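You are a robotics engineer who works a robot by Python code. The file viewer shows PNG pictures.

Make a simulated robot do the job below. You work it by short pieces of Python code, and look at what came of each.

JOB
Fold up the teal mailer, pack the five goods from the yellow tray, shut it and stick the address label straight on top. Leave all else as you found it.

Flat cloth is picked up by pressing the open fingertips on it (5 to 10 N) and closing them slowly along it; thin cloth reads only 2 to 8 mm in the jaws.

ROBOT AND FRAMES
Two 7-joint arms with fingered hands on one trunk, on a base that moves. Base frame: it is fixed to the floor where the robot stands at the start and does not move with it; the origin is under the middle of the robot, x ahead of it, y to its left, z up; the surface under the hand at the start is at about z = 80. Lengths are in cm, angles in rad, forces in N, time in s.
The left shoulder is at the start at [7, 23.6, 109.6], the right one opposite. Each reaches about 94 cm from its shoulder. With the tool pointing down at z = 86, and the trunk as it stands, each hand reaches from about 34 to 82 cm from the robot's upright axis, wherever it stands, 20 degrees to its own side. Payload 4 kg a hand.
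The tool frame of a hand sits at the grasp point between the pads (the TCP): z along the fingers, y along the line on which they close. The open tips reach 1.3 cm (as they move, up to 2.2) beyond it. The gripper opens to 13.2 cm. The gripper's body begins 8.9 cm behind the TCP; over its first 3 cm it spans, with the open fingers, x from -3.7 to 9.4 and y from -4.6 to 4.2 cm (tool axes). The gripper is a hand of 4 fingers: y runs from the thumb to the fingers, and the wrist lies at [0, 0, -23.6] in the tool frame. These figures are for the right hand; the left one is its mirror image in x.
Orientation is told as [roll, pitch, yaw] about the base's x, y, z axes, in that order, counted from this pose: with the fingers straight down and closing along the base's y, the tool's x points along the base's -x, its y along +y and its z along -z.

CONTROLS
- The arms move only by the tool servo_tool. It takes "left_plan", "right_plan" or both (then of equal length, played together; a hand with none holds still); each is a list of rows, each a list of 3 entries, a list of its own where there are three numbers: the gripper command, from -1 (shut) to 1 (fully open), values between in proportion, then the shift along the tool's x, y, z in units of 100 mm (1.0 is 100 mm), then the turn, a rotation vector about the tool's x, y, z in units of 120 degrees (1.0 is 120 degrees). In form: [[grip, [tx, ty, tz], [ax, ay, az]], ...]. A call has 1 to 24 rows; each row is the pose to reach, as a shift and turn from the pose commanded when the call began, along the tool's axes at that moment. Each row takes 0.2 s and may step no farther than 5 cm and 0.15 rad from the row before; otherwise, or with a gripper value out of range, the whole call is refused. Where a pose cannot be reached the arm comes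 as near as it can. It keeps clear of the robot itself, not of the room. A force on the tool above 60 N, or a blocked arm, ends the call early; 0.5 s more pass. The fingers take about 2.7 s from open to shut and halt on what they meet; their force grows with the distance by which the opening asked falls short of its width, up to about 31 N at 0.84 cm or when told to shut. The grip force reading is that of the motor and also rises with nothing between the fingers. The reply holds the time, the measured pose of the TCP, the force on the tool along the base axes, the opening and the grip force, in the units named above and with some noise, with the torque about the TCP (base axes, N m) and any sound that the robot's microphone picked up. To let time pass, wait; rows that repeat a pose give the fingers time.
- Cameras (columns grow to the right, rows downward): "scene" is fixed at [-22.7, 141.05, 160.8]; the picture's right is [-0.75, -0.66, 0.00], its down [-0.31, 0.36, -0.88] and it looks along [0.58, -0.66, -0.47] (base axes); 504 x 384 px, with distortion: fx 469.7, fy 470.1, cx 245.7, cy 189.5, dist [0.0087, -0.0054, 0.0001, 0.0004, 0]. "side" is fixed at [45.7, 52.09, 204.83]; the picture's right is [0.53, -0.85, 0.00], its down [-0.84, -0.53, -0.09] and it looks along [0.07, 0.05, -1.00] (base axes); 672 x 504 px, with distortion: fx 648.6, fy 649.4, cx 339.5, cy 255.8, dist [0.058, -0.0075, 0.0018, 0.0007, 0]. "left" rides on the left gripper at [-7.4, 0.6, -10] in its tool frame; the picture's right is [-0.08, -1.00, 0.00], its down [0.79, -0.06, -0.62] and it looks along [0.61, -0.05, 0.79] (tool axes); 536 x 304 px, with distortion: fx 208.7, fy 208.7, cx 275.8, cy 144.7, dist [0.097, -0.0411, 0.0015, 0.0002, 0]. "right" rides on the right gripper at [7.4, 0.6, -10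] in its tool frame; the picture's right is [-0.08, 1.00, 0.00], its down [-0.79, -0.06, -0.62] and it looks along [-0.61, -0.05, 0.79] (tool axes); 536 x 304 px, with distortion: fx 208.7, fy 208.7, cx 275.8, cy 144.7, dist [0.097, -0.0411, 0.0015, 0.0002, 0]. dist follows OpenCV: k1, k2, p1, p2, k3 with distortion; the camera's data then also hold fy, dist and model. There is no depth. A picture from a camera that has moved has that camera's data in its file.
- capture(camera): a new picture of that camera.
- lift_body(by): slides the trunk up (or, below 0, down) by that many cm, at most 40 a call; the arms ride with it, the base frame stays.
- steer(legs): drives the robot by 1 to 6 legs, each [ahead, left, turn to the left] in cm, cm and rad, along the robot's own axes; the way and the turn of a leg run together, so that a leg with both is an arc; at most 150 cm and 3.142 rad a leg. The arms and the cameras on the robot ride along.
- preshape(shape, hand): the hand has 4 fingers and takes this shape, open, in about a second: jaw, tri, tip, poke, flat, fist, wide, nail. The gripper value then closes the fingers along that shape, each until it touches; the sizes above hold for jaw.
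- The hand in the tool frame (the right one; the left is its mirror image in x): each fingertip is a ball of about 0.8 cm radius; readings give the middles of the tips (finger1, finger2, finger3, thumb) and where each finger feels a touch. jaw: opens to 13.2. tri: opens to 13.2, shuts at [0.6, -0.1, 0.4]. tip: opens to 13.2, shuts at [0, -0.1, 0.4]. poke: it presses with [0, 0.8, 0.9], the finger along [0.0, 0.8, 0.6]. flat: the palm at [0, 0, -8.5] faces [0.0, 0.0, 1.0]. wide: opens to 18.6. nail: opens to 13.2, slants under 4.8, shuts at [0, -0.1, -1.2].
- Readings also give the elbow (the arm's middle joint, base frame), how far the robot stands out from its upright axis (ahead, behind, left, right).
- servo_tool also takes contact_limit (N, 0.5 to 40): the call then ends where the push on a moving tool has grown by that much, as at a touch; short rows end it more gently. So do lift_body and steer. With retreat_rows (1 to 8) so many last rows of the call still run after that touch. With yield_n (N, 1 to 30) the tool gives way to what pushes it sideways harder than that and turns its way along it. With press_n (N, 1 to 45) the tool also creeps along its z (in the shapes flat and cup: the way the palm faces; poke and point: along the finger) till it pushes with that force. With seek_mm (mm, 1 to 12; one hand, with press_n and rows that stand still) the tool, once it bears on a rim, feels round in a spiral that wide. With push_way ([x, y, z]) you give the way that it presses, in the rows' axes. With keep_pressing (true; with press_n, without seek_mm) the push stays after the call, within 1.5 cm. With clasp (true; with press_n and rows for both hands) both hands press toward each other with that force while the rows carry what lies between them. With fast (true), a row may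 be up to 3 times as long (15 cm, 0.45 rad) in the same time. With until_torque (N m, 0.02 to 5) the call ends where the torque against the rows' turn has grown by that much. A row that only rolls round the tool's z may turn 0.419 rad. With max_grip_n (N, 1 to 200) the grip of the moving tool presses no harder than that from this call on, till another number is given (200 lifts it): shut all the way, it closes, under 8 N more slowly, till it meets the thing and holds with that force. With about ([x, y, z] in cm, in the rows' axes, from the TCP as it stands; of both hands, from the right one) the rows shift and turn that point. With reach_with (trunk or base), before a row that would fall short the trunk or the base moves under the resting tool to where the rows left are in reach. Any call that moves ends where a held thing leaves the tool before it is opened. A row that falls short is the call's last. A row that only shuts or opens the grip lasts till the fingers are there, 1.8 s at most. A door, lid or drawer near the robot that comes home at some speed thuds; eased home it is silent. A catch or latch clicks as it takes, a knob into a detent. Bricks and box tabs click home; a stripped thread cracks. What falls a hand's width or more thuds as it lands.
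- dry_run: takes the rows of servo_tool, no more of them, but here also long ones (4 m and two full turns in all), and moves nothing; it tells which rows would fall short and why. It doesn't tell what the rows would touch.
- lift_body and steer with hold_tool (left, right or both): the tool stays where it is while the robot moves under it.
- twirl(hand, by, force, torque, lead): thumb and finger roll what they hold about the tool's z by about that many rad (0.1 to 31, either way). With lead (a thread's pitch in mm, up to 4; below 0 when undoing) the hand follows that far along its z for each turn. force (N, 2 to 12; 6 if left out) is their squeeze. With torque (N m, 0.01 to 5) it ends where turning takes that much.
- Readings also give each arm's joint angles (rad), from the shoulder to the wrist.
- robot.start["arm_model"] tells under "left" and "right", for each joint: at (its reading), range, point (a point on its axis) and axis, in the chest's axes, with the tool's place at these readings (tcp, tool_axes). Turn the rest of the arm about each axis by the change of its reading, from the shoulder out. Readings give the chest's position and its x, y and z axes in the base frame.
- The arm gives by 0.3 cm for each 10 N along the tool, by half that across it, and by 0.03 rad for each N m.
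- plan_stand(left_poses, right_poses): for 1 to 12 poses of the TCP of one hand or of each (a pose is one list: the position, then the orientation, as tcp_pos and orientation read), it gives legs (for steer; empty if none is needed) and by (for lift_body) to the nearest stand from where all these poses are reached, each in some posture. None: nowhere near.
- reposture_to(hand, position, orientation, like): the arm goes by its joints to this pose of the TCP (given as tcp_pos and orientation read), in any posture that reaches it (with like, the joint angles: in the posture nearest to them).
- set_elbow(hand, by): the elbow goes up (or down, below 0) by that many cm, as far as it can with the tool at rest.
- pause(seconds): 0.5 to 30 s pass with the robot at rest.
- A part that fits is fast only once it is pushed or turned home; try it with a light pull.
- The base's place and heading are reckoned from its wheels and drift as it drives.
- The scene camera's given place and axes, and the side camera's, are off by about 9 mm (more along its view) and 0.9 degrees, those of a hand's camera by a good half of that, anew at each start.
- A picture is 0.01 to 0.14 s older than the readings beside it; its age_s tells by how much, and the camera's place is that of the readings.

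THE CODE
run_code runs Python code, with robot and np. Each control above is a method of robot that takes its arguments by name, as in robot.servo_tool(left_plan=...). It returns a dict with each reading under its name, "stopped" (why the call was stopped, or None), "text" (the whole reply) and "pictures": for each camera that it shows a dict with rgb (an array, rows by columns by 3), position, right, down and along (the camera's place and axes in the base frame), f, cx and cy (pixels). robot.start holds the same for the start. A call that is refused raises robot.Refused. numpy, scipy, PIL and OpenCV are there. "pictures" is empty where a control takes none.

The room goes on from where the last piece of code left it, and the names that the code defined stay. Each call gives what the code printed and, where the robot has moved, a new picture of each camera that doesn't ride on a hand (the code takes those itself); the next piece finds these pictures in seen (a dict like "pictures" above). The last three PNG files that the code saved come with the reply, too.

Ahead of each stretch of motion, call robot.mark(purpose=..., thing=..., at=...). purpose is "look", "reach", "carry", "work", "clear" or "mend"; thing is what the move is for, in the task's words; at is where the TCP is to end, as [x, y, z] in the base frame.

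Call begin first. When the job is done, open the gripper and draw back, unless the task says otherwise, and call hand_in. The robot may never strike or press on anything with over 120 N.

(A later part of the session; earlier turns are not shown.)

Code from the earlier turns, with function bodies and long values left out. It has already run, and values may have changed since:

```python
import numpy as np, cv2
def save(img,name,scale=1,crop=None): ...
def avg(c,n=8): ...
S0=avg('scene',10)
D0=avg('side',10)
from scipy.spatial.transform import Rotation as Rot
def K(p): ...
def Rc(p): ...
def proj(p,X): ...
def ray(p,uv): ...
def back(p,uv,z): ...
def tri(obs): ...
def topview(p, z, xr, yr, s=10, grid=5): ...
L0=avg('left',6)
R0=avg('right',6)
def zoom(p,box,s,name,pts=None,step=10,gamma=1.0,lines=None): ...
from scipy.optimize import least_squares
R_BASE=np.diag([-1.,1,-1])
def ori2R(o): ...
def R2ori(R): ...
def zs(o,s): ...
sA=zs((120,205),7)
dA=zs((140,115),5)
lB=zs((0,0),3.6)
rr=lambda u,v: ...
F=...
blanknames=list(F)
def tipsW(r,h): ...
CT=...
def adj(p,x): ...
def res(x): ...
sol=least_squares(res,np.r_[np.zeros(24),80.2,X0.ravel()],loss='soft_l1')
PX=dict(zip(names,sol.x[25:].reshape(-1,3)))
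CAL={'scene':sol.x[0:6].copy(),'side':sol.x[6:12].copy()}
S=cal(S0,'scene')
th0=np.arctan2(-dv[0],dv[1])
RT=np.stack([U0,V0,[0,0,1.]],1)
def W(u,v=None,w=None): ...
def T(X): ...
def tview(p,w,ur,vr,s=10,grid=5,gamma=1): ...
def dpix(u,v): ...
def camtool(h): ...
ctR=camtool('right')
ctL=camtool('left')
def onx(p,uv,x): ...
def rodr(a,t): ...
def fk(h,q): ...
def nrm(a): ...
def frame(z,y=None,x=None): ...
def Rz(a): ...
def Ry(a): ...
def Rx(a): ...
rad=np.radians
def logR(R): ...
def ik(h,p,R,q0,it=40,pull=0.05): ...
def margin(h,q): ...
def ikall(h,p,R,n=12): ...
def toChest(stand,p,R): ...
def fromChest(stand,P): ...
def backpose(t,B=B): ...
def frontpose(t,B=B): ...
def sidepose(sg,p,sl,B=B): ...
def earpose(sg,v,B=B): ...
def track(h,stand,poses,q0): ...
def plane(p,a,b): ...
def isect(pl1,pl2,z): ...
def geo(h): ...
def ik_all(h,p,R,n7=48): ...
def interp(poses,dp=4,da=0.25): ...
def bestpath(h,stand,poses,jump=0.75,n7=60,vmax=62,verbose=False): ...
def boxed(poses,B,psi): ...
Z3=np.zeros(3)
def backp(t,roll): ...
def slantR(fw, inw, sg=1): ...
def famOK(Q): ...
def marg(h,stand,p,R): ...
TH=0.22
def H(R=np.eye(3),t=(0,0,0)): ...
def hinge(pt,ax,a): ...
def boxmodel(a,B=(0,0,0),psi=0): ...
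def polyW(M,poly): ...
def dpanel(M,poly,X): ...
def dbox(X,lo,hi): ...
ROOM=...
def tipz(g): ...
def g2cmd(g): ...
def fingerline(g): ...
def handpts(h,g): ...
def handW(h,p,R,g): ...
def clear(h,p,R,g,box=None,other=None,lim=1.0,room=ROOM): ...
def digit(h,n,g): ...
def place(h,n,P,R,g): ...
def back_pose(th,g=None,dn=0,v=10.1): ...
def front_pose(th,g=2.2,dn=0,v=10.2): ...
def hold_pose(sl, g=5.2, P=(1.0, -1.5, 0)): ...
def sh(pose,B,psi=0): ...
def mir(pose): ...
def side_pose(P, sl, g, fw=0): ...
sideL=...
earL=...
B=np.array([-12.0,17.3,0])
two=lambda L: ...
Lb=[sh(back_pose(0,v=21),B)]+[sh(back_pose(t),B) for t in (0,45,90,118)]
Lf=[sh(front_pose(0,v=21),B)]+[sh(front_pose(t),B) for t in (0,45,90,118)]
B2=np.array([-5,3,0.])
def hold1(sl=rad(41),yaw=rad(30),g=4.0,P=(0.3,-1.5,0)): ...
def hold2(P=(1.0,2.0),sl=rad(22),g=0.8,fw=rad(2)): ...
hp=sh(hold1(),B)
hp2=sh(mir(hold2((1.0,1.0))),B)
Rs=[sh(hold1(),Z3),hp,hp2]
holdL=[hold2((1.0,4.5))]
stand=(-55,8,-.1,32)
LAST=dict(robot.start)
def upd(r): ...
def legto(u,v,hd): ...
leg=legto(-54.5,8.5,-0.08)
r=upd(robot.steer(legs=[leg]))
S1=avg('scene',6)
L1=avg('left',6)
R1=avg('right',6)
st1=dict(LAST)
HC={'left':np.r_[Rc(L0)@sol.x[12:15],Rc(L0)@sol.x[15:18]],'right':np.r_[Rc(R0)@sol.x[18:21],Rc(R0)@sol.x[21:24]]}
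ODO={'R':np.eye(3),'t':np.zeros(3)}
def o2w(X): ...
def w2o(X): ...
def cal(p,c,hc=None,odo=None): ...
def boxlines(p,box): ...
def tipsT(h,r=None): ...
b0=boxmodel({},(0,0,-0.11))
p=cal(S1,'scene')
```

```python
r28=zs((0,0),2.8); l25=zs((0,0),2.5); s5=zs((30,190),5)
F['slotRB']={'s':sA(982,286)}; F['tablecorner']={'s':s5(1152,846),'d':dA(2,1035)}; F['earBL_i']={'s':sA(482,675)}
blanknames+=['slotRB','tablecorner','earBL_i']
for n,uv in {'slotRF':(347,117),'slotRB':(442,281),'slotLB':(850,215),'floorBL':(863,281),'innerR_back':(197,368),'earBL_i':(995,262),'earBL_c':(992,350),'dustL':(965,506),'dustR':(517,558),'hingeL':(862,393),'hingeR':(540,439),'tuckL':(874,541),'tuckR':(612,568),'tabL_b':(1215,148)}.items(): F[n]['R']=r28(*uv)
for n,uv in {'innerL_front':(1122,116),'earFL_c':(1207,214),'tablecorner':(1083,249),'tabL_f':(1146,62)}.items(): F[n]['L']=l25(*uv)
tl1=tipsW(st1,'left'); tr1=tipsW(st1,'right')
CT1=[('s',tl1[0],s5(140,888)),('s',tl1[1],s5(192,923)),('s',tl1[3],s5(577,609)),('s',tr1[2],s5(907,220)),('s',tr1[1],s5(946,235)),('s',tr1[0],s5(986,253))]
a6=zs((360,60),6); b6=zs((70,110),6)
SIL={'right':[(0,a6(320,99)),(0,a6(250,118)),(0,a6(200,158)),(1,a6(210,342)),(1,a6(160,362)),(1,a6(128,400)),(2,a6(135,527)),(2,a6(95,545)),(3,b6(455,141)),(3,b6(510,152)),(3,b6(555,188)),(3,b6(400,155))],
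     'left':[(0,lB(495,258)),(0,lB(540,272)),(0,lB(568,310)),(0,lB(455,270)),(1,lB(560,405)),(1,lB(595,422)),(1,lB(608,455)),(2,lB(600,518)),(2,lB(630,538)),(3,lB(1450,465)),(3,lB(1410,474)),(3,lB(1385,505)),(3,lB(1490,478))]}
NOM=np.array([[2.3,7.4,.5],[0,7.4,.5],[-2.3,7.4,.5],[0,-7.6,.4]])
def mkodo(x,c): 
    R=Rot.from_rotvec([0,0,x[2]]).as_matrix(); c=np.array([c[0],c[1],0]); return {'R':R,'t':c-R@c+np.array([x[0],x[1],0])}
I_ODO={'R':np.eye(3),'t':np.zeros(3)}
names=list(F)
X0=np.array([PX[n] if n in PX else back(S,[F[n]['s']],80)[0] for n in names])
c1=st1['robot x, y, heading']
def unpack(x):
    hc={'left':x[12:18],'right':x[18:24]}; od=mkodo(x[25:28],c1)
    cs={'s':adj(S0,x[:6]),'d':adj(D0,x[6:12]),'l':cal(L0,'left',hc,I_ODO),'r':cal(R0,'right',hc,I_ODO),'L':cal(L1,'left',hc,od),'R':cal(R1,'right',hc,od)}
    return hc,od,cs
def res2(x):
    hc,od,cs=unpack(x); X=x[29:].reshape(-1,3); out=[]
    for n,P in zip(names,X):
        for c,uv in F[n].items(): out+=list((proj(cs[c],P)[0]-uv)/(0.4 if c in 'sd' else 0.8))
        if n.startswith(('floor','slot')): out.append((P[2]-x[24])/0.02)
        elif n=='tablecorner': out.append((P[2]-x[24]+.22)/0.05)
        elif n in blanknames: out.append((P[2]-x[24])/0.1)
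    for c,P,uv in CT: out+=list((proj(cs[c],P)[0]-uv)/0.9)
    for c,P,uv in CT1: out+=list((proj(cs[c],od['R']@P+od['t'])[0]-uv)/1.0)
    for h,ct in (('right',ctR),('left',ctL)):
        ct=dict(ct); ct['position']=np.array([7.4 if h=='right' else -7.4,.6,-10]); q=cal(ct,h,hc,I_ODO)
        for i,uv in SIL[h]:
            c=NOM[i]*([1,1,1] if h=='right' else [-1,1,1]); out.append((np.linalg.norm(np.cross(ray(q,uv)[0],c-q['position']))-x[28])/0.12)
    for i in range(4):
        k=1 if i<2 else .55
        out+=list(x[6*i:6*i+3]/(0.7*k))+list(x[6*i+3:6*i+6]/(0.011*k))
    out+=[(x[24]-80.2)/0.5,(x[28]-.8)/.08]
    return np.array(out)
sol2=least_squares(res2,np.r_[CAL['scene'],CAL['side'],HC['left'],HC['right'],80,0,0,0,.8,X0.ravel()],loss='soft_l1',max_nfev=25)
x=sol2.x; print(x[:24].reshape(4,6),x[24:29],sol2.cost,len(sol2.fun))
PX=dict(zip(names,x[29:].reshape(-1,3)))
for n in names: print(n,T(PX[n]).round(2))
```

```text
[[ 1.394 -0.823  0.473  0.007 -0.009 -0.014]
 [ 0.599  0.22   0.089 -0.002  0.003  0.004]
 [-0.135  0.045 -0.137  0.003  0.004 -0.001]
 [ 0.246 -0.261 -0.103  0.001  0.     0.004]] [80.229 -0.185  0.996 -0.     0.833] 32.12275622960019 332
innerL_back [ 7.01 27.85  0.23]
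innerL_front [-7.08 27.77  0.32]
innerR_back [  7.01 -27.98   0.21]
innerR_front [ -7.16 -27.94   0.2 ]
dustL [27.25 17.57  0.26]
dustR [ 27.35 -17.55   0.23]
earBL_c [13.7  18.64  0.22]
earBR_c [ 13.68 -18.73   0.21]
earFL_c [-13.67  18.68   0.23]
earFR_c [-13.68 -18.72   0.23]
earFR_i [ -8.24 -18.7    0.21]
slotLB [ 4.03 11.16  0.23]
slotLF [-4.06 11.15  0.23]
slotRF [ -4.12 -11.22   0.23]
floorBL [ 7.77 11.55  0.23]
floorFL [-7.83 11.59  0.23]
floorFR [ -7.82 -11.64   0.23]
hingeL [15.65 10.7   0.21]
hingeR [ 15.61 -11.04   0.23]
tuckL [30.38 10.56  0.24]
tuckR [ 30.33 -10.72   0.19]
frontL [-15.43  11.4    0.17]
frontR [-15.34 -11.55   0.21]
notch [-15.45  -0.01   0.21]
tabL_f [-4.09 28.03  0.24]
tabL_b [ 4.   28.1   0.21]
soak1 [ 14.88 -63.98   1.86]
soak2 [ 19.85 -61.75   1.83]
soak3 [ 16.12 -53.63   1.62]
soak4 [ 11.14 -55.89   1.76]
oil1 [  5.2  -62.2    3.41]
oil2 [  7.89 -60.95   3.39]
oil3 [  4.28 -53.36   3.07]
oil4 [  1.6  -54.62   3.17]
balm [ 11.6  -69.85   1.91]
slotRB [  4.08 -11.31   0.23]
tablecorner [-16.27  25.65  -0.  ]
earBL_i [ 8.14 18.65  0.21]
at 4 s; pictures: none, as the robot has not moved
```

```python
CAL['scene']=x[:6].copy(); CAL['side']=x[6:12].copy()
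hc,od,cs=unpack(x); HC={k:v.copy() for k,v in hc.items()}; ODO.update(od)
DIM=dict(fu=7.75,fv=11.78,ev=11.48,eo=18.7,ft=15.38,lh=15.55,tk=30.37,te=37.75,lv=10.75,do=17.56,s1=19.62,s2=20.22,ie=27.88)
def boxmodel(a,B=(0,0,0),psi=0):
    g=lambda k:rad(a.get(k,0)); z=TH/2; d=DIM
    fu,fv,ev,eo,ft,lh,tk,te,lv,do,s1,s2,ie=[d[k] for k in 'fu fv ev eo ft lh tk te lv do s1 s2 ie'.split()]
    M0=H(Rz(psi),B); P={}
    def add(n,M,poly): P[n]=(M,np.array(poly,float))
    add('floor',M0,[(-fu,-fv),(fu,-fv),(fu,fv),(-fu,fv)])
    Mf=M0@hinge((-fu,0,z),(0,1,0),g('front')); add('front',Mf,[(-fu,-ev),(-fu,ev),(-ft,ev),(-ft,-ev)])
    Mb=M0@hinge((fu,0,z),(0,-1,0),g('back')); add('back',Mb,[(fu,-ev),(lh,-ev),(lh,ev),(fu,ev)])
    Ml=Mb@hinge((lh,0,z),(0,-1,0),g('lid')); add('lid',Ml,[(lh,-lv),(tk,-lv),(tk,lv),(lh,lv)])
    Mt=Ml@hinge((tk,0,z),(0,-1,0),g('tuck')); add('tuck',Mt,[(tk,-10.25),(te-1.6,-10.25),(te-.5,-9.75),(te,-8.6),(te,8.6),(te-.5,9.75),(te-1.6,10.25),(tk,10.25)])
    for s,n in ((1,'L'),(-1,'R')):
        ax=(s,0,0)
        add('earF'+n,Mf@hinge((0,s*ev,z),ax,g('earF'+n)),[(-8.15,s*ev),(-8.15,s*eo),(-13.68,s*eo),(-14.9,s*16.2),(-15.15,s*ev)])
        add('earB'+n,Mb@hinge((0,s*ev,z),ax,g('earB'+n)),[(8.15,s*ev),(8.15,s*eo),(13.68,s*eo),(14.9,s*16.2),(15.15,s*ev)])
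        add('dust'+n,Ml@hinge((0,s*lv,z),ax,g('dust'+n)),[(15.8,s*lv),(16.5,s*12.9),(18.5,s*15.2),(22.2,s*do),(27.3,s*do),(29.7,s*lv)])
        Ms=M0@hinge((0,s*fv,z),ax,g('side'+n)); add('side'+n,Ms,[(-7.7,s*fv),(7.7,s*fv),(7.7,s*s1),(-7.7,s*s1)])
        Mp=Ms@hinge((0,s*s1,z),ax,g('roll'+n)/2); add('spine'+n,Mp,[(-7.4,s*s1),(7.4,s*s1),(7.4,s*s2),(-7.4,s*s2)])
        add('inner'+n,Mp@hinge((0,s*s2,z),ax,g('roll'+n)/2),[(-7.4,s*s2),(7.4,s*s2),(7.07,s*ie),(-7.07,s*ie)])
    return P
ROOM['table']=((-16.35,-86,-3),(43.5,25.7,0))
GRIP={'left':1.0,'right':1.0}
def cmd2g(c): return 0.8+(c+1)/2*6.6
def cur(h,r=None):
    r=r or LAST; return T(o2w(r[h+'_tcp_pos'])),RT.T@ODO['R']@ori2R(r[h+'_orientation']),cmd2g(GRIP[h])
def toOdo(p,R): return w2o(W(p)),ODO['R'].T@RT@R
def expR(v): return cv2.Rodrigues(np.asarray(v,float))[0]
def dense(way,round_=3.0):
    # polyline through the way points, corners rounded
    P=[];Q=[];Gs=[];I=[]
    for k,(a,b) in enumerate(zip(way[:-1],way[1:])):
        r=logR(a[1].T@b[1]); n=max(2,int(max(np.linalg.norm(b[0]-a[0])/.2,np.linalg.norm(r)/.008)))
        for t in np.arange(n)/n: P.append(a[0]+(b[0]-a[0])*t); Q.append(a[1]@expR(r*t)); Gs.append(a[2]+(b[2]-a[2])*t); I.append(k+t)
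    P.append(way[-1][0]);Q.append(way[-1][1]);Gs.append(way[-1][2]);I.append(len(way)-1)
    P=np.array(P,float); n=len(P); m=int(round_/.2); P2=P.copy()
    for i in range(n):
        k=min(m,i,n-1-i)
        if k>0: P2[i]=P[i-k:i+k+1].mean(0)
    return P2,Q,np.array(Gs),np.array(I)
def pathcost(dn,dp,da,dg=0.5):
    P,Q,Gs,I=dn
    c=np.maximum.reduce([np.linalg.norm(np.diff(P,axis=0),axis=1)/dp,np.array([np.linalg.norm(logR(a.T@b)) for a,b in zip(Q[:-1],Q[1:])])/da,np.abs(np.diff(Gs))/dg,np.full(len(P)-1,1e-4)])
    return np.r_[0,np.cumsum(c)]
def sample(way,dp=3.5,da=0.13,n=None,round_=2.0,ease=True):
    dn=dense(way,round_); s=pathcost(dn,dp,da); P,Q,Gs,I=dn
    N=n or int(np.ceil(s[-1]+(1 if ease else 0)))
    wts=np.ones(N)
    if ease and N>=3: wts[0]=wts[-1]=.5
    out=[]
    for t in np.cumsum(wts)/wts.sum()*s[-1]:
        i=min(np.searchsorted(s,t,side='right')-1,len(s)-2); f=np.clip((t-s[i])/(s[i+1]-s[i]),0,1)
        out.append((P[i]+(P[i+1]-P[i])*f,Q[i]@expR(logR(Q[i].T@Q[i+1])*f),Gs[i]+(Gs[i+1]-Gs[i])*f))
    return out
def mkrows(h,poses,ref=None):
    p0,R0_,_=ref or cur(h)
    return [[g2cmd(g),((p-p0)@R0_/10).tolist(),(logR(R0_.T@R)/rad(120)).tolist()] for p,R,g in poses]
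def brief(r):
    print('t',r['clock'],'stopped:',r['stopped'])
    for h in ('left','right'):
        p,R,_=cur(h); print(' ',h,'T',p.round(2),'z',R[:,2].round(2),'F',(np.array(LAST[h+'_force'])@RT).round(1),'open',LAST[h+'_grip_width'],'gf',LAST[h+'_gripper_force'],'q',np.round(LAST[h+'_joint angles'],2),'elb',T(o2w(LAST[h+'_elbow'])).round(0))
    known=('left_','right_','clock','trunk travel','robot x','stands out','chest')
    for ln in r['text'].split('\n'):
        if not ln.startswith(known) or 'touch' in ln or 'mean' in ln: print('  >',ln)
def go(left=None,right=None,ref={},quiet=False,**kw):
    a={}
    for h,pl in (('left',left),('right',right)):
        if pl is not None: a[h+'_plan']=mkrows(h,pl,ref.get(h))
    r=upd(robot.servo_tool(**a,**kw))
    for h,pl in (('left',left),('right',right)):
        if pl is not None: GRIP[h]=g2cmd(pl[-1][2])
    if not quiet: brief(r)
    return r
def dry(left=None,right=None):
    a={}
    for h,pl in (('left',left),('right',right)):
        if pl is not None: a[h+'_plan']=mkrows(h,pl)
    r=robot.dry_run(**a); print('DRY:',r['text']); return r
def mark(purpose,thing,p): robot.mark(purpose=purpose,thing=thing,at=w2o(W(p)).round(1).tolist())
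def up(pose,d): return (pose[0]+np.asarray(d if np.ndim(d) else [0,0,d],float),pose[1],pose[2])
h0=hold1(); pl=sample([cur('right'),up(h0,4),up(h0,0.9)],dp=2.5); print(len(pl))
B=np.array([-12.1,17.3,0])
dry(right=pl+[h0]+sample([h0,sh(h0,B)],dp=4))
```

```text
9
DRY: every row is in reach
right fingertips at the last pose, as now bent (base frame): [[26.1, 79.5, 81.7], [27.8, 80.1, 83.2], [29.5, 80.7, 84.6], [34.7, 67.2, 80.4]]
at 4 s; pictures: scene, side
```

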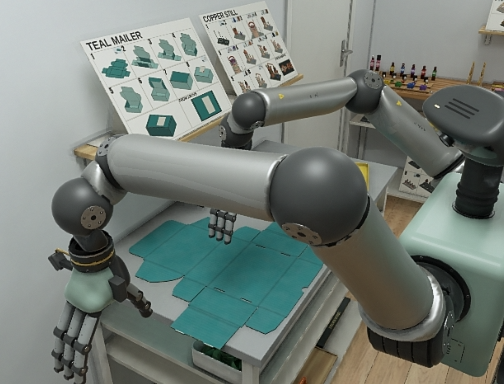

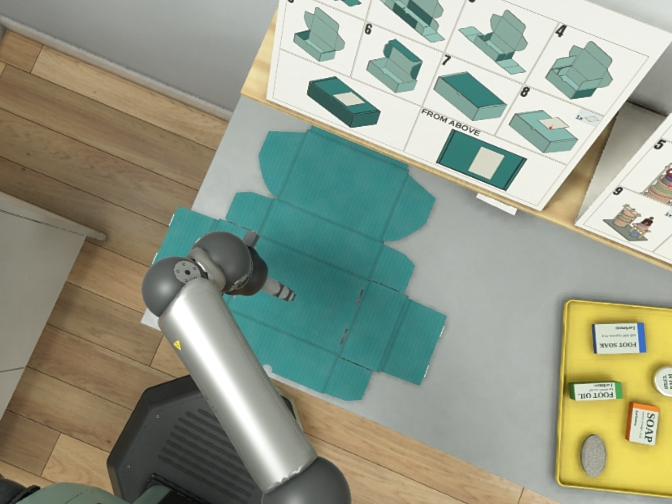

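```python
mark('reach','teal mailer',h0[0])
pl=sample([cur('right'),up(h0,5),up(h0,1.6)],dp=2.5)
r=go(right=pl); print(LAST['right_fingertips'],tipsT('right'),pl[-1][0])
R2=avg('right',3); save(R2['rgb'],'a.png',2.5)
```

```text
t 7.1 stopped: None
  left T [-5.24 54.7  26.56] z [-0. -0. -1.] F [ 0.6 -0.  -1.1] open 13.19 gf 0.0 q [-0.15  2.56 -0.02  1.61 -1.22  0.96 -2.84] elb [-36.  50.  58.]
  right T [ 0.91 -1.47  3.86] z [ 0.56  0.34 -0.75] F [ 1.5 -1.3  0.2] open 6.45 gf 0.0 q [ 1.94  0.68 -2.08  2.17 -0.66 -0.41  0.99] elb [-24. -38.  39.]
  > right joints allow a turn about the tool's z of: [2.094, -4.189]
[[2.34, 3.93, 0.44], [0.03, 4.02, 0.51], [-2.27, 4.01, 0.47], [0.07, -4.19, 0.43]] [[-1.86   2.031  2.784]
 [-0.08   2.443  4.202]
 [ 1.661  2.724  5.678]
 [ 2.413 -5.236  2.715]] [ 0.897 -1.409  3.702]
at 7 s; pictures: scene, side, a.png
```

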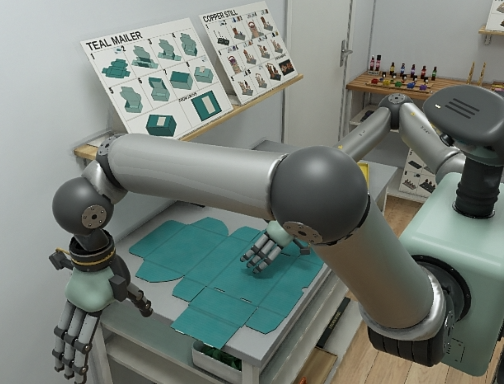

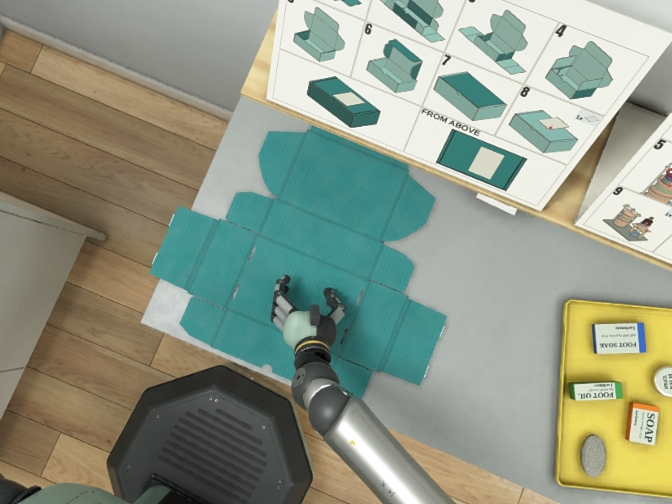

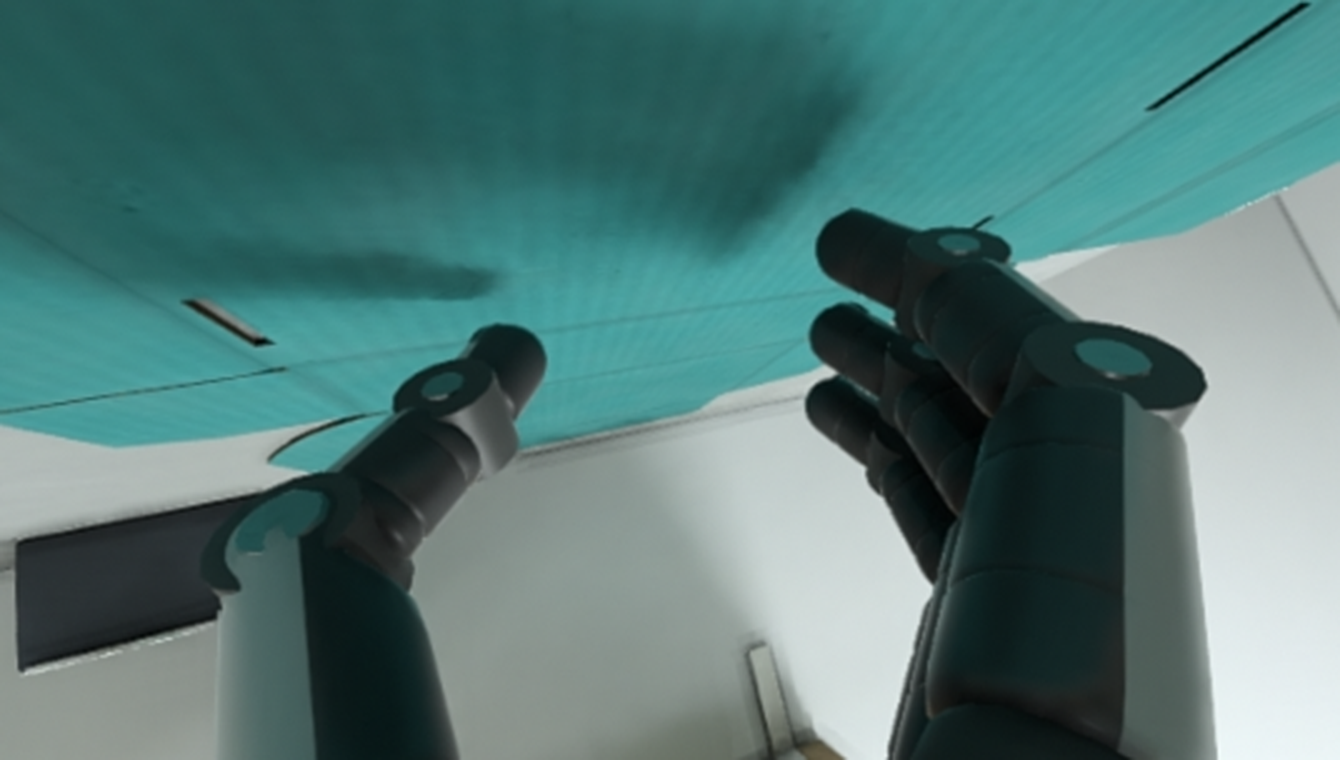

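```python
def toolcam(h):
    ct=dict(ctR if h=='right' else ctL); ct['position']=np.array([7.4 if h=='right' else -7.4,.6,-10]); return cal(ct,h,HC,I_ODO)
tc=toolcam('right')
for n,uv,xx in [('f dip',(959/2.5,243/2.5),3.25),('f pip',(1112/2.5,355/2.5),3.35),('t dip',(443/2.5,384/2.5),.95),('t pip',(278/2.5,524/2.5),1.1),('open f dip',rr(868,195),3.25),('open f pip',rr(912,291),3.35),('open t dip',rr(258,316),.95),('open t pip',rr(236,412),1.1)]: print(n,onx(tc,uv,xx))
print(np.array(fingerline(4.0)),np.array(fingerline(7.4)))
c=cur('right'); pl=[up(c,-d) for d in (0.5,1.0,1.3,1.6,1.9,2.2,2.5)]
r=go(right=pl,contact_limit=4); print(tipsT('right'))
```

```text
f dip [ 3.25   5.13  -1.488]
f pip [ 3.35   5.532 -4.807]
t dip [ 0.95  -4.771 -1.573]
t pip [ 1.1   -5.952 -4.894]
open f dip [ 3.25   6.895 -1.853]
open f pip [ 3.35   5.719 -4.98 ]
open t dip [ 0.95  -7.192 -1.651]
open t pip [ 1.1   -5.8   -4.735]
[[ 3.    -9.3  ]
 [ 5.262 -4.58 ]
 [ 4.847 -1.666]
 [ 4.     0.5  ]] [[ 3.    -9.3  ]
 [ 5.606 -4.582]
 [ 6.72  -1.667]
 [ 7.4    0.5  ]]
t 8.5 stopped: stopped in row 4 (right hand): the force on the tool changed by as much as was asked; the commanded pose now lies on the row's line, as far along as the tool got
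  left T [-5.24 54.7  26.55] z [-0. -0. -1.] F [ 1.2 -0.3 -0.3] open 13.19 gf 0.1 q [-0.15  2.56 -0.02  1.61 -1.22  0.96 -2.84] elb [-36.  50.  58.]
  right T [ 0.87 -1.47  2.55] z [ 0.56  0.34 -0.75] F [-0.4 -0.6  0.5] open 6.41 gf 0.1 q [ 1.91  0.68 -2.08  2.16 -0.65 -0.44  0.97] elb [-24. -37.  38.]
  > right joints allow a turn about the tool's z of: [2.094, -4.014]
  > stopped in row 4 (right hand): the force on the tool changed by as much as was asked; the commanded pose now lies on the row's line, as far along as the tool got
[[-1.905  2.026  1.474]
 [-0.125  2.44   2.892]
 [ 1.616  2.722  4.368]
 [ 2.376 -5.238  1.405]]
at 8 s; pictures: scene, side
```

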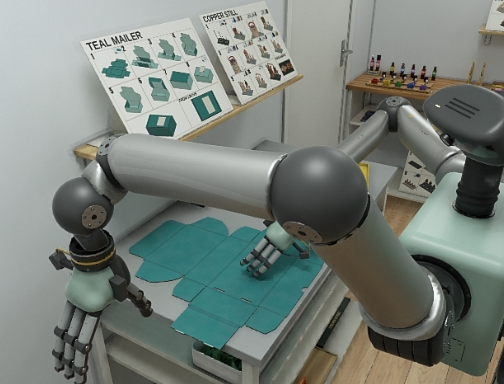

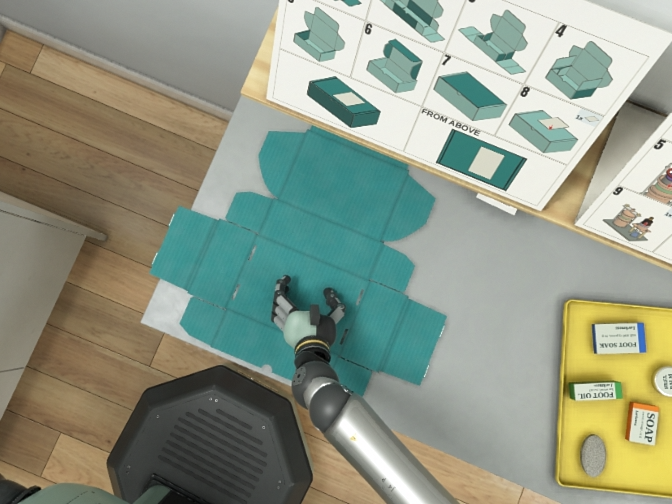

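```python
print(r['text'])
def downway(h): return (cur(h)[1].T@np.array([0,0,-1.])).tolist()
c=cur('right'); tgt=up(c,B)
mark('carry','teal mailer',tgt[0])
pl=[c]*3+sample([c,tgt],dp=1.8); print(len(pl))
r=go(right=pl,press_n=6,push_way=downway('right'),keep_pressing=True); print(tipsT('right')); print(r['text'])
```

```text
clock: 8.5
left_tcp_pos: [30.16, 112.82, 106.55]
left_orientation: [-0.001, 0.002, 0.085]
left_force: [1.2, -0.1, -0.3]
left_torque: [0.0, 0.02, -0.01]
left_grip_width: 13.19
left_gripper_force: 0.1
left_shape: jaw
left_fingertips: [[-2.34, 7.46, 0.52], [0.08, 7.31, 0.5], [2.26, 7.33, 0.5], [0.04, -7.66, 0.35]]
left_joint angles: [-0.152, 2.559, -0.017, 1.613, -1.223, 0.958, -2.845]
left_elbow: [0.94, 102.64, 137.79]
right_tcp_pos: [45.98, 58.58, 82.55]
right_orientation: [0.241, -0.681, 0.347]
right_force: [-0.3, -0.7, 0.5]
right_torque: [-0.04, -0.02, 0.01]
right_grip_width: 6.41
right_gripper_force: 0.1
right_shape: jaw
right_fingertips: [[2.34, 3.93, 0.44], [0.03, 4.02, 0.51], [-2.27, 4.01, 0.47], [0.07, -4.19, 0.43]]
right_joint angles: [1.909, 0.675, -2.084, 2.157, -0.648, -0.436, 0.969]
right_elbow: [27.82, 18.87, 117.53]
right joints allow a turn about the tool's z of: [2.094, -4.014]
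trunk travel left (down, up): [-57.5, 36.5]
robot x, y, heading: [-10.26, 59.19, 0.083]
stands out: [59.4, 28.8, 58.7, 50.9]
chest position: [-9.86, 58.97, 109.6]
chest axes: [[0.9965, 0.0832, -0.003], [-0.0832, 0.9965, -0.0008], [0.0029, 0.001, 1.0]]
stopped in row 4 (right hand): the force on the tool changed by as much as was asked; the commanded pose now lies on the row's line, as far along as the tool got
16
t 12.1 stopped: None
  left T [-5.26 54.73 26.57] z [-0. -0. -1.] F [-0.6  0.4  0.1] open 13.19 gf 0.0 q [-0.15  2.56 -0.02  1.61 -1.22  0.96 -2.84] elb [-36.  50.  58.]
  right T [-11.11  15.89   2.39] z [ 0.57  0.33 -0.75] F [ 1.8 -1.   5.2] open 6.44 gf 0.0 q [ 1.9   0.03 -1.89  2.24 -1.11 -0.65  1.81] elb [-16. -17.  40.]
  > right_touch: [-, -, -, [0.45, -4.66, 1.29]]
  > right joints allow a turn about the tool's z of: [1.222, -4.189]
[[-13.875  19.391   1.273]
 [-12.105  19.811   2.702]
 [-10.373  20.099   4.189]
 [ -9.606  12.12    1.277]]
clock: 12.1
left_tcp_pos: [30.13, 112.85, 106.57]
left_orientation: [-0.001, 0.002, 0.085]
left_force: [-0.7, 0.3, 0.1]
left_torque: [-0.01, 0.01, 0.01]
left_grip_width: 13.19
left_gripper_force: 0.0
left_shape: jaw
left_fingertips: [[-2.34, 7.46, 0.52], [0.08, 7.31, 0.5], [2.26, 7.33, 0.5], [0.04, -7.66, 0.35]]
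left_joint angles: [-0.152, 2.56, -0.016, 1.613, -1.223, 0.958, -2.843]
left_elbow: [0.58, 102.77, 137.87]
right_tcp_pos: [31.15, 73.59, 82.39]
right_orientation: [0.232, -0.687, 0.351]
right_force: [2.0, -0.7, 5.2]
right_still pressing with: 6
right_torque: [-0.18, -0.19, 0.01]
right_grip_width: 6.44
right_gripper_force: 0.0
right_shape: jaw
right_fingertips: [[2.34, 3.93, 0.44], [0.03, 4.02, 0.51], [-2.27, 4.01, 0.47], [0.07, -4.19, 0.43]]
right_touch: [-, -, -, [0.45, -4.66, 1.29]]
right_joint angles: [1.895, 0.033, -1.888, 2.241, -1.114, -0.651, 1.813]
right_elbow: [31.73, 40.57, 120.04]
right joints allow a turn about the tool's z of: [1.222, -4.189]
trunk travel left (down, up): [-57.5, 36.5]
robot x, y, heading: [-10.26, 59.19, 0.083]
stands out: [54.8, 28.8, 58.7, 30.1]
chest position: [-9.95, 59.14, 109.56]
chest axes: [[0.9965, 0.0832, -0.0026], [-0.0832, 0.9965, -0.0017], [0.0024, 0.0019, 1.0]]
at 12 s; pictures: scene, side
```

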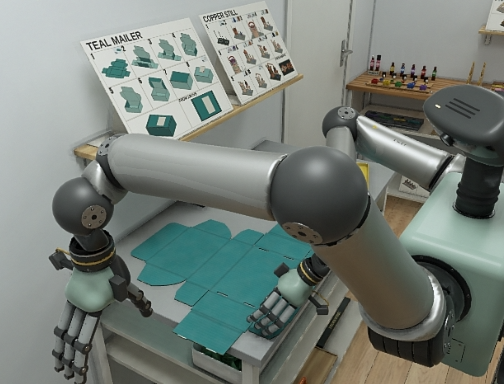

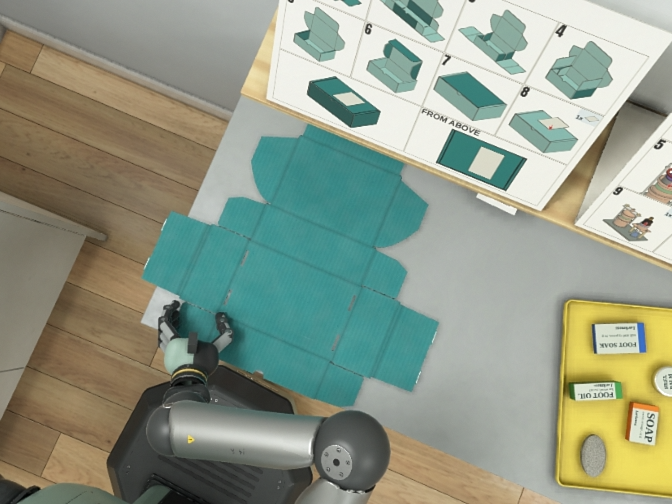

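```python
def snap(n=4,cams=('scene','side')):
    return {c:cal(avg(c,n),c) for c in cams}
def tealmap(p):
    f=p['rgbf'] if 'rgbf' in p else p['rgb'].astype(np.float32)
    return (((f[...,1]+f[...,2])/2-f[...,0])/(f.sum(2)/3+8)).astype(np.float32)
def samp(im,uv):
    from scipy.ndimage import map_coordinates
    return map_coordinates(im,[uv[:,1],uv[:,0]],order=1,mode='constant',cval=np.nan)
def edgepts(box,parts=None,step=0.8):
    P=[];N=[];nm=[]
    for n,(M,poly) in box.items():
        if parts and n not in parts: continue
        X=polyW(M,poly); c=X.mean(0)
        for a,b in zip(X,np.roll(X,-1,0)):
            L=np.linalg.norm(b-a)
            if L<1.5: continue
            e=(b-a)/L; o=nrm(np.cross(e,M[:3,2])); o*=np.sign(o@(a-c))
            for t in np.arange(.5,L-.4,step): P.append(a+e*t); N.append(o); nm.append(n)
    return np.array(P),np.array(N),np.array(nm)
def fitbox(pics,a,B,psi,free=('u','v','psi'),parts=None,wide=(1.5,.7,.35,.25)):
    from scipy.optimize import minimize
    maps=[(p,tealmap(p)) for p in pics]; a=dict(a)
    x0=np.array([{'u':B[0],'v':B[1],'psi':np.degrees(psi)/4}.get(k,a.get(k,0)/8) for k in free],float)
    def un(x):
        d=dict(zip(free,x)); aa=dict(a); aa.update({k:8*v for k,v in d.items() if k not in('u','v','psi')})
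        return aa,np.array([d.get('u',B[0]),d.get('v',B[1]),B[2]]),rad(4*d['psi']) if 'psi' in d else psi
    for wd in wide:
        sm=[(p,cv2.GaussianBlur(np.clip(m,0.1,0.45),(0,0),max(.6,wd*2.2))) for p,m in maps]
        def cost(x):
            P,N,_=edgepts(boxmodel(*un(x)),parts); s=0
            for p,m in sm:
                d=samp(m,proj(p,W(P-N*wd*.6)))-samp(m,proj(p,W(P+N*wd*.6))); s+=np.nansum(np.clip(d,0,None)**2)
            return -s
        x0=minimize(cost,x0,method='Nelder-Mead',options=dict(initial_simplex=np.r_[[x0],x0+np.eye(len(x0))*wd],xatol=.01,fatol=1e-3,maxfev=150*len(x0))).x
    return un(x0)
def overlay(p,box,name,centre,half=45,px=1300,tips=True,gamma=.85):
    c=proj(p,W(centre))[0]; s=p['f']/np.linalg.norm(W(centre)-p['position'])*half
    Hh,Ww=p['rgb'].shape[:2]; bx=(max(0,c[0]-s),max(0,c[1]-s),min(Ww,c[0]+s),min(Hh,c[1]+s))
    return zoom(p,bx,px/max(bx[2]-bx[0],bx[3]-bx[1]),name,lines=boxlines(p,box) if box else None,pts=proj(p,W(np.r_[tipsT('left'),tipsT('right')])) if tips else None,step=20,gamma=gamma)
P=snap()
a,Bn,psi=fitbox([P['side'],P['scene']],{},np.array([-1.5,1,0.1]),0); print(Bn,np.degrees(psi))
overlay(P['side'],boxmodel(a,Bn,psi),'a.png',Bn+[5,0,0],36)
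```

```text
[-1.601  0.961  0.1  ] -0.18992040927514356
at 12 s; pictures: a.png
```

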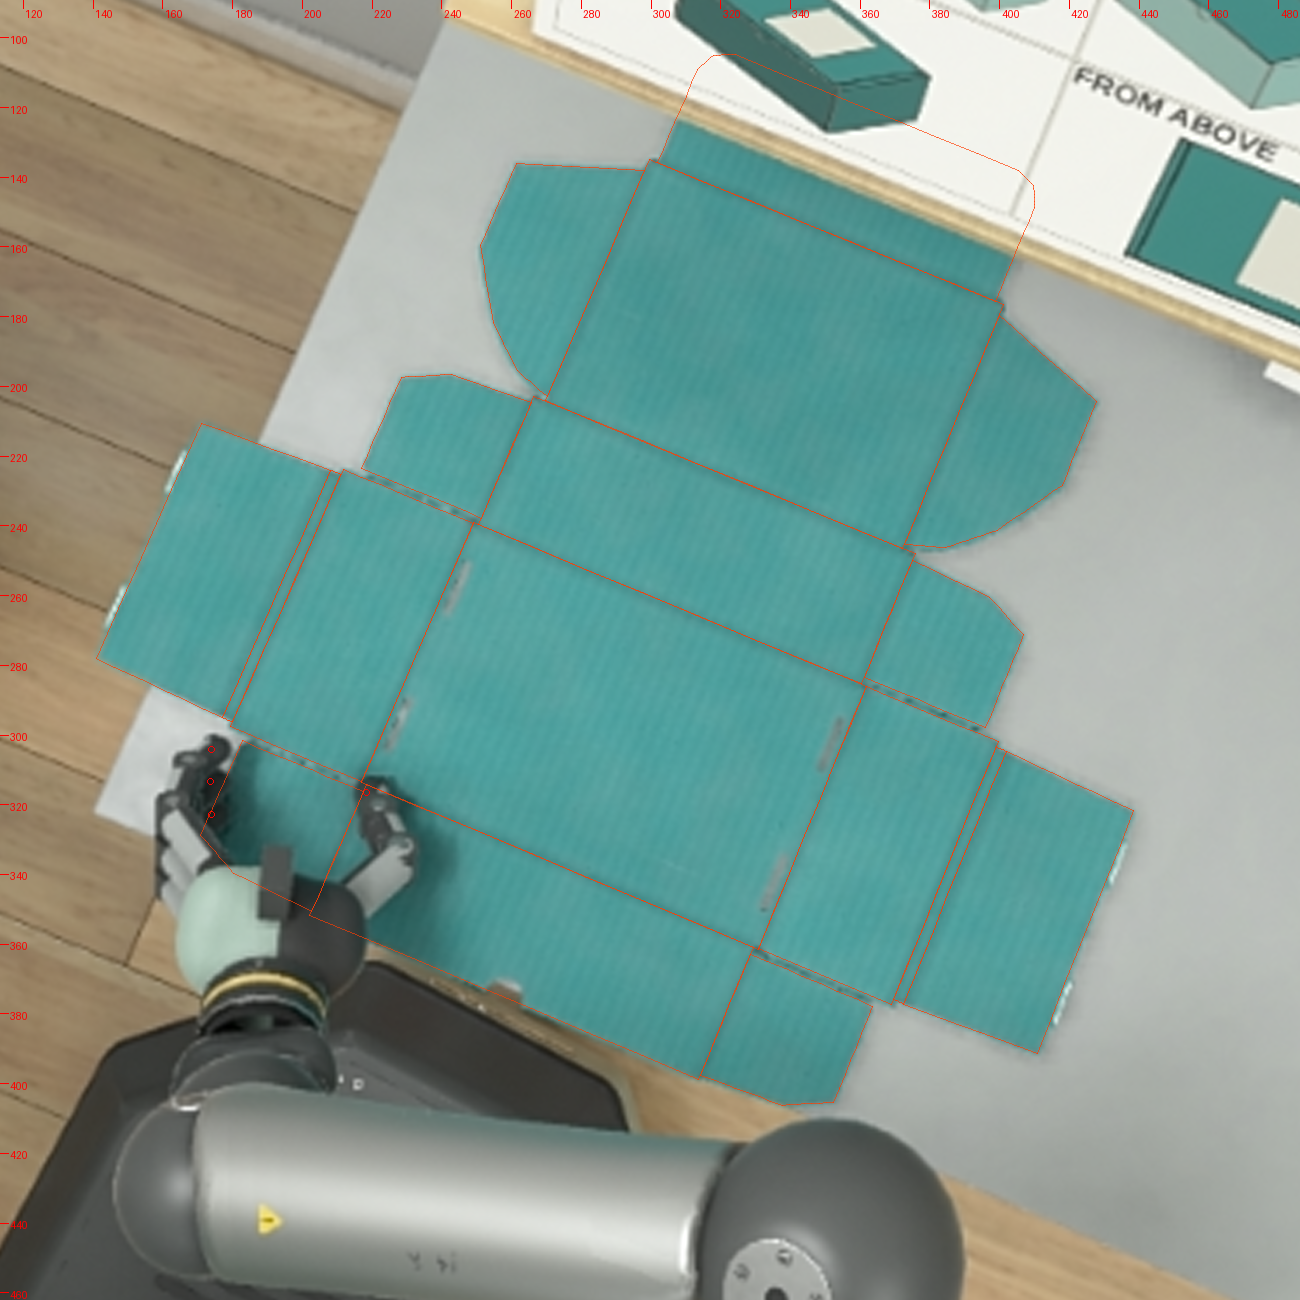

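```python
B1=np.array([Bn[0],Bn[1],0.08]); B=np.array([-12.1,17.3,0.08])
hh=hold1(rad(39),rad(22),7.4,(0.5,-1.8,0))
print(clear('right',*sh(hh,B),boxmodel({'back':122},B),lim=1.2))
c=cur('right'); h0=sh(hh,B1)
pl=sample([c,up(c,2.5),up(h0,3.0),up(h0,0.6)],dp=3)
dry(right=pl+sample([h0,sh(hh,B)],dp=4))
mark('mend','teal mailer',h0[0])
r=go(right=pl); print(tipsT('right'))
c=cur('right'); r=go(right=[up(c,-d) for d in (0.35,0.6,0.85,1.1,1.35)],contact_limit=4); print(tipsT('right'))
```

```text
[(-0.0, 'fcT', 'floor'), (-0.0, 'thT', 'floor'), (0.3, 'fcT', 'table'), (0.3, 'thT', 'table'), (0.5, 'fc', 'floor'), (0.5, 'th', 'floor'), (0.8, 'fc', 'table'), (0.8, 'th', 'table'), (0.9, 'palm', 'lid')]
DRY: every row is in reach
right fingertips at the last pose, as now bent (base frame): [[28.0, 76.4, 80.6], [29.7, 77.1, 82.0], [31.4, 77.7, 83.5], [33.2, 69.7, 81.2]]
t 15.3 stopped: None
  left T [-5.25 54.7  26.57] z [-0. -0. -1.] F [-0.5 -0.4  0.2] open 13.19 gf 0.0 q [-0.15  2.56 -0.02  1.61 -1.22  0.96 -2.84] elb [-36.  50.  58.]
  right T [-0.68 -0.81  2.32] z [ 0.58  0.25 -0.78] F [-0.1 -0.2 -0.4] open 13.19 gf 0.1 q [ 1.87  0.6  -1.98  2.19 -0.87 -0.52  1.14] elb [-22. -35.  37.]
  > right joints allow a turn about the tool's z of: [1.92, -4.363]
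[[-4.176  6.128  1.297]
 [-2.283  6.436  2.677]
 [-0.501  6.733  4.15 ]
 [ 1.546 -8.122  1.32 ]]
t 16.3 stopped: stopped in row 2 (right hand): the force on the tool changed by as much as was asked; the commanded pose now lies on the row's line, as far along as the tool got
  left T [-5.24 54.72 26.55] z [-0. -0. -1.] F [0.6 0.4 0.4] open 13.19 gf 0.0 q [-0.15  2.56 -0.02  1.61 -1.22  0.96 -2.84] elb [-36.  50.  58.]
  right T [-0.66 -0.77  2.34] z [ 0.58  0.25 -0.78] F [-0.2  0.1  1.3] open 13.19 gf 0.1 q [ 1.87  0.6  -1.98  2.19 -0.87 -0.52  1.14] elb [-22. -35.  37.]
  > right_touch: [-, -, -, [0.64, -8.48, 1.0]]
  > right joints allow a turn about the tool's z of: [1.92, -4.363]
  > stopped in row 2 (right hand): the force on the tool changed by as much as was asked; the commanded pose now lies on the row's line, as far along as the tool got
[[-4.169  6.168  1.305]
 [-2.277  6.481  2.685]
 [-0.497  6.784  4.159]
 [ 1.549 -7.948  1.294]]
at 16 s; pictures: scene, side
```

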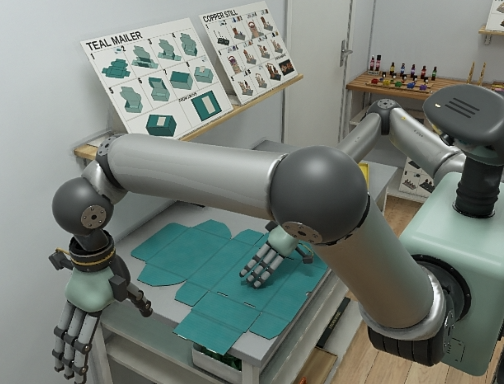

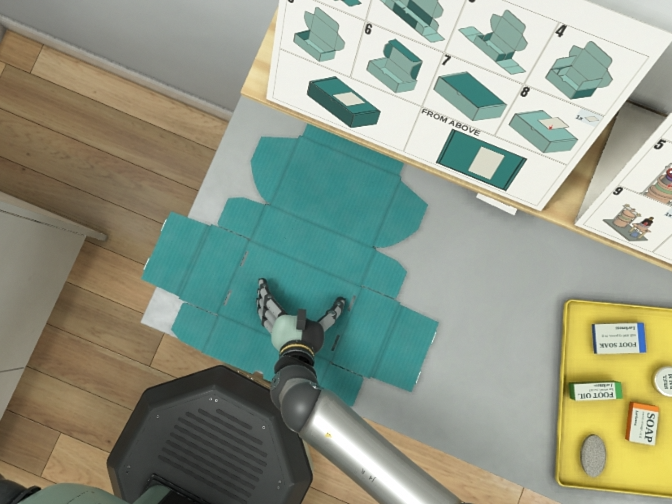

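```python
Rv=Rz(rad(15))@R_BASE@Rx(rad(0.4))
hv=(np.array([1.5,-2.5,0.3+0.8+0.47]),Rv,7.4)
h0=sh(hv,np.array([B1[0],B1[1],0])); h1=sh(hv,np.array([B[0],B[1],0]))
c=cur('right'); pl=sample([c,up(c,0.8),up(h0,0.6)],dp=2,da=.14); print(len(pl))
d=dry(right=pl+sample([h0,h1],dp=3))
if 'every row is in reach' in d['text']:
    mark('mend','teal mailer',h0[0])
    r=go(right=pl); print(tipsT('right'))
    c=cur('right'); r=go(right=[up(c,-d) for d in (0.35,0.6,0.85,1.1,1.35)],contact_limit=4); print(tipsT('right'))
```

```text
7
DRY: every row is in reach
right fingertips at the last pose, as now bent (base frame): [[26.7, 78.4, 81.2], [28.8, 79.4, 81.2], [30.9, 80.3, 81.2], [35.1, 65.8, 81.4]]
t 18.1 stopped: None
  left T [-5.24 54.71 26.55] z [-0. -0. -1.] F [ 0.5  0.2 -0.4] open 13.19 gf 0.1 q [-0.15  2.56 -0.02  1.62 -1.22  0.96 -2.84] elb [-36.  50.  58.]
  right T [-0.16 -1.53  2.18] z [-0.  0. -1.] F [ 0.4 -1.1  0.2] open 13.19 gf 0.1 q [ 1.93  0.24 -1.98  1.57 -1.24  0.35  0.98] elb [-18. -24.  41.]
  > right joints allow a turn about the tool's z of: [2.094, -4.189]
[[-4.307  5.107  1.718]
 [-2.008  5.646  1.63 ]
 [ 0.254  6.206  1.682]
 [ 1.753 -8.865  1.83 ]]
t 19.5 stopped: stopped in row 5 (right hand): the force on the tool changed by as much as was asked; the commanded pose now lies on the row's line, as far along as the tool got
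  left T [-5.24 54.73 26.54] z [-0. -0. -1.] F [-0.2 -0.1  0.5] open 13.19 gf 0.1 q [-0.15  2.56 -0.02  1.62 -1.22  0.96 -2.84] elb [-36.  50.  58.]
  right T [ 0.02 -1.47  1.48] z [ 0.    0.01 -1.  ] F [ 0.1 -0.7  2.3] open 13.19 gf 0.0 q [ 1.92  0.24 -1.98  1.57 -1.24  0.34  0.98] elb [-17. -24.  40.]
  > right_touch: [[2.29, 7.41, 1.26], [0.06, 7.51, 1.31], [-2.25, 7.42, 1.26], [-0.07, -7.61, 1.23]]
  > right joints allow a turn about the tool's z of: [2.094, -4.189]
  > stopped in row 5 (right hand): the force on the tool changed by as much as was asked; the commanded pose now lies on the row's line, as far along as the tool got
[[-4.123  5.167  1.028]
 [-1.824  5.706  0.945]
 [ 0.438  6.266  1.001]
 [ 1.937 -8.805  1.115]]
at 20 s; pictures: scene, side
```

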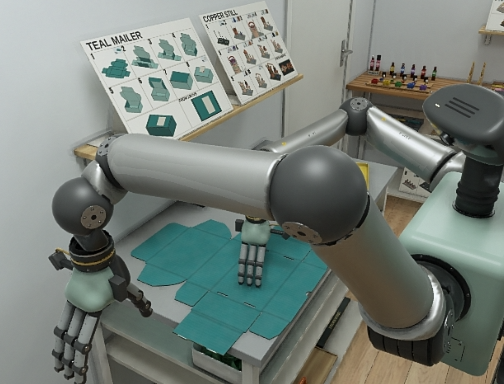

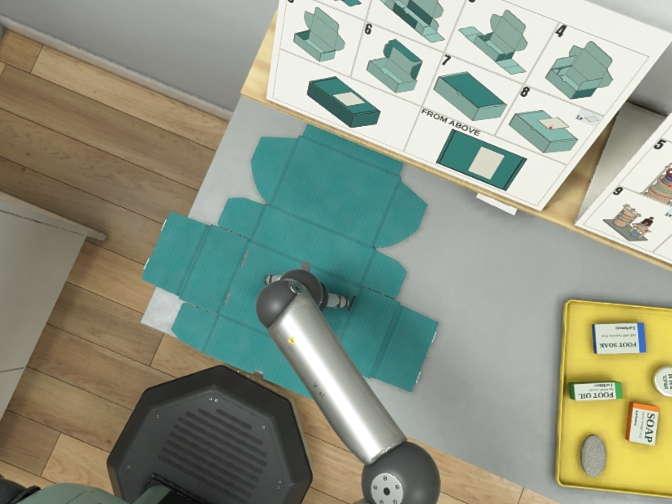

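```python
P=snap(2); a,Bn,psi=fitbox([P['side'],P['scene']],{},np.array([-1.6,1,0.05]),0,wide=(.5,.25)); print(Bn,np.degrees(psi))
c=cur('right'); dB_=np.array([-12.1-Bn[0],17.3-Bn[1],0]); tgt=up(c,dB_)
mark('carry','teal mailer',tgt[0])
pl=[c]*1+sample([c,tgt],dp=1.8); print(len(pl))
r=go(right=pl,press_n=5,push_way=downway('right'),keep_pressing=True); print(tipsT('right'))
```

```text
[-1.684  0.996  0.05 ] -0.12795650282722482
13
t 22.6 stopped: None
  left T [-5.25 54.7  26.57] z [-0. -0. -1.] F [-0.1  0.1 -0.2] open 13.19 gf 0.0 q [-0.15  2.56 -0.01  1.62 -1.22  0.96 -2.84] elb [-36.  50.  58.]
  right T [-10.45  14.74   1.45] z [ 0.    0.01 -1.  ] F [ 0.1 -2.5  5.6] open 13.18 gf 0.0 q [ 1.87 -0.07 -1.79  1.66 -1.3   0.27  1.39] elb [-16. -13.  39.]
  > right_touch: [[2.34, 7.4, 1.17], [0.05, 7.4, 1.18], [-2.31, 7.4, 1.24], [0.0, -7.5, 1.24]]
  > right joints allow a turn about the tool's z of: [1.571, -4.014]
[[-14.581  21.391   0.99 ]
 [-12.281  21.925   0.907]
 [-10.018  22.481   0.964]
 [ -8.554   7.467   1.002]]
at 23 s; pictures: scene, side
```

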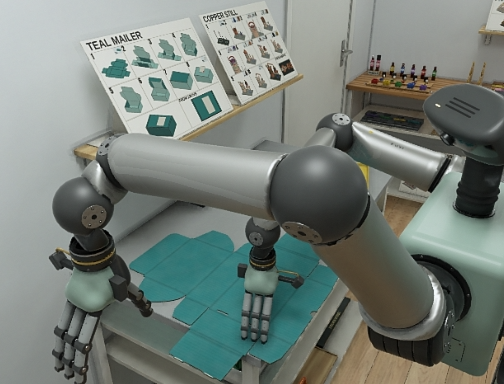

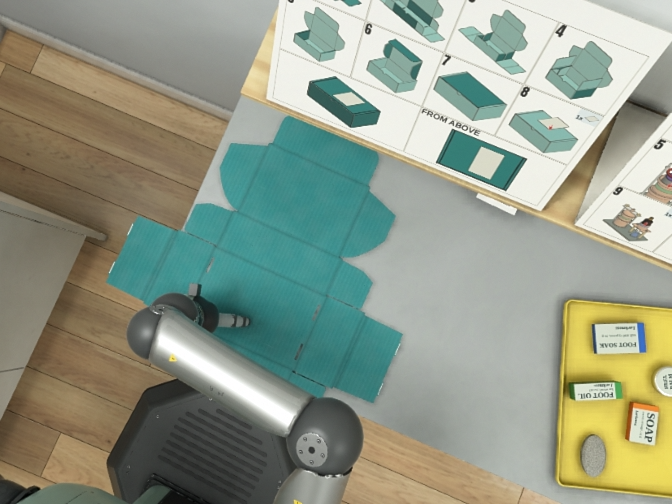

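```python
print(r['text'])
P=snap(); a,Bn,psi=fitbox([P['side'],P['scene']],{},np.array([-6,8,0.05]),0); print(Bn,np.degrees(psi))
overlay(P['side'],boxmodel(a,Bn,psi),'a.png',Bn+[5,0,0],36)
R3=avg('right',3); save(R3['rgb'],'b.png',2.5)
```

```text
clock: 22.6
left_tcp_pos: [30.15, 112.82, 106.57]
left_orientation: [-0.001, 0.002, 0.085]
left_force: [-0.1, 0.1, -0.2]
left_torque: [-0.01, -0.02, 0.01]
left_grip_width: 13.19
left_gripper_force: 0.0
left_shape: jaw
left_fingertips: [[-2.34, 7.46, 0.52], [0.08, 7.31, 0.5], [2.26, 7.33, 0.5], [0.04, -7.66, 0.35]]
left_joint angles: [-0.152, 2.557, -0.014, 1.616, -1.222, 0.955, -2.84]
left_elbow: [0.75, 102.63, 137.55]
right_tcp_pos: [32.0, 72.57, 81.45]
right_orientation: [0.005, -0.003, 0.429]
right_force: [0.5, -2.4, 5.6]
right_still pressing with: 5
right_torque: [0.06, 0.04, -0.06]
right_grip_width: 13.18
right_gripper_force: 0.0
right_shape: jaw
right_fingertips: [[2.33, 7.47, 0.49], [-0.03, 7.41, 0.58], [-2.36, 7.38, 0.53], [-0.01, -7.52, 0.41]]
right_touch: [[2.34, 7.4, 1.17], [0.05, 7.4, 1.18], [-2.31, 7.4, 1.24], [0.0, -7.5, 1.24]]
right_joint angles: [1.868, -0.073, -1.792, 1.655, -1.299, 0.269, 1.388]
right_elbow: [31.22, 44.14, 119.08]
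right joints allow a turn about the tool's z of: [1.571, -4.014]
trunk travel left (down, up): [-57.6, 36.4]
robot x, y, heading: [-10.26, 59.19, 0.083]
stands out: [54.8, 28.8, 58.7, 29.6]
chest position: [-9.93, 59.02, 109.73]
chest axes: [[0.9965, 0.0832, -0.0028], [-0.0832, 0.9965, -0.0015], [0.0027, 0.0017, 1.0]]
[-5.594  6.679  0.05 ] -1.6836771264249082
at 23 s; pictures: a.png, b.png
```

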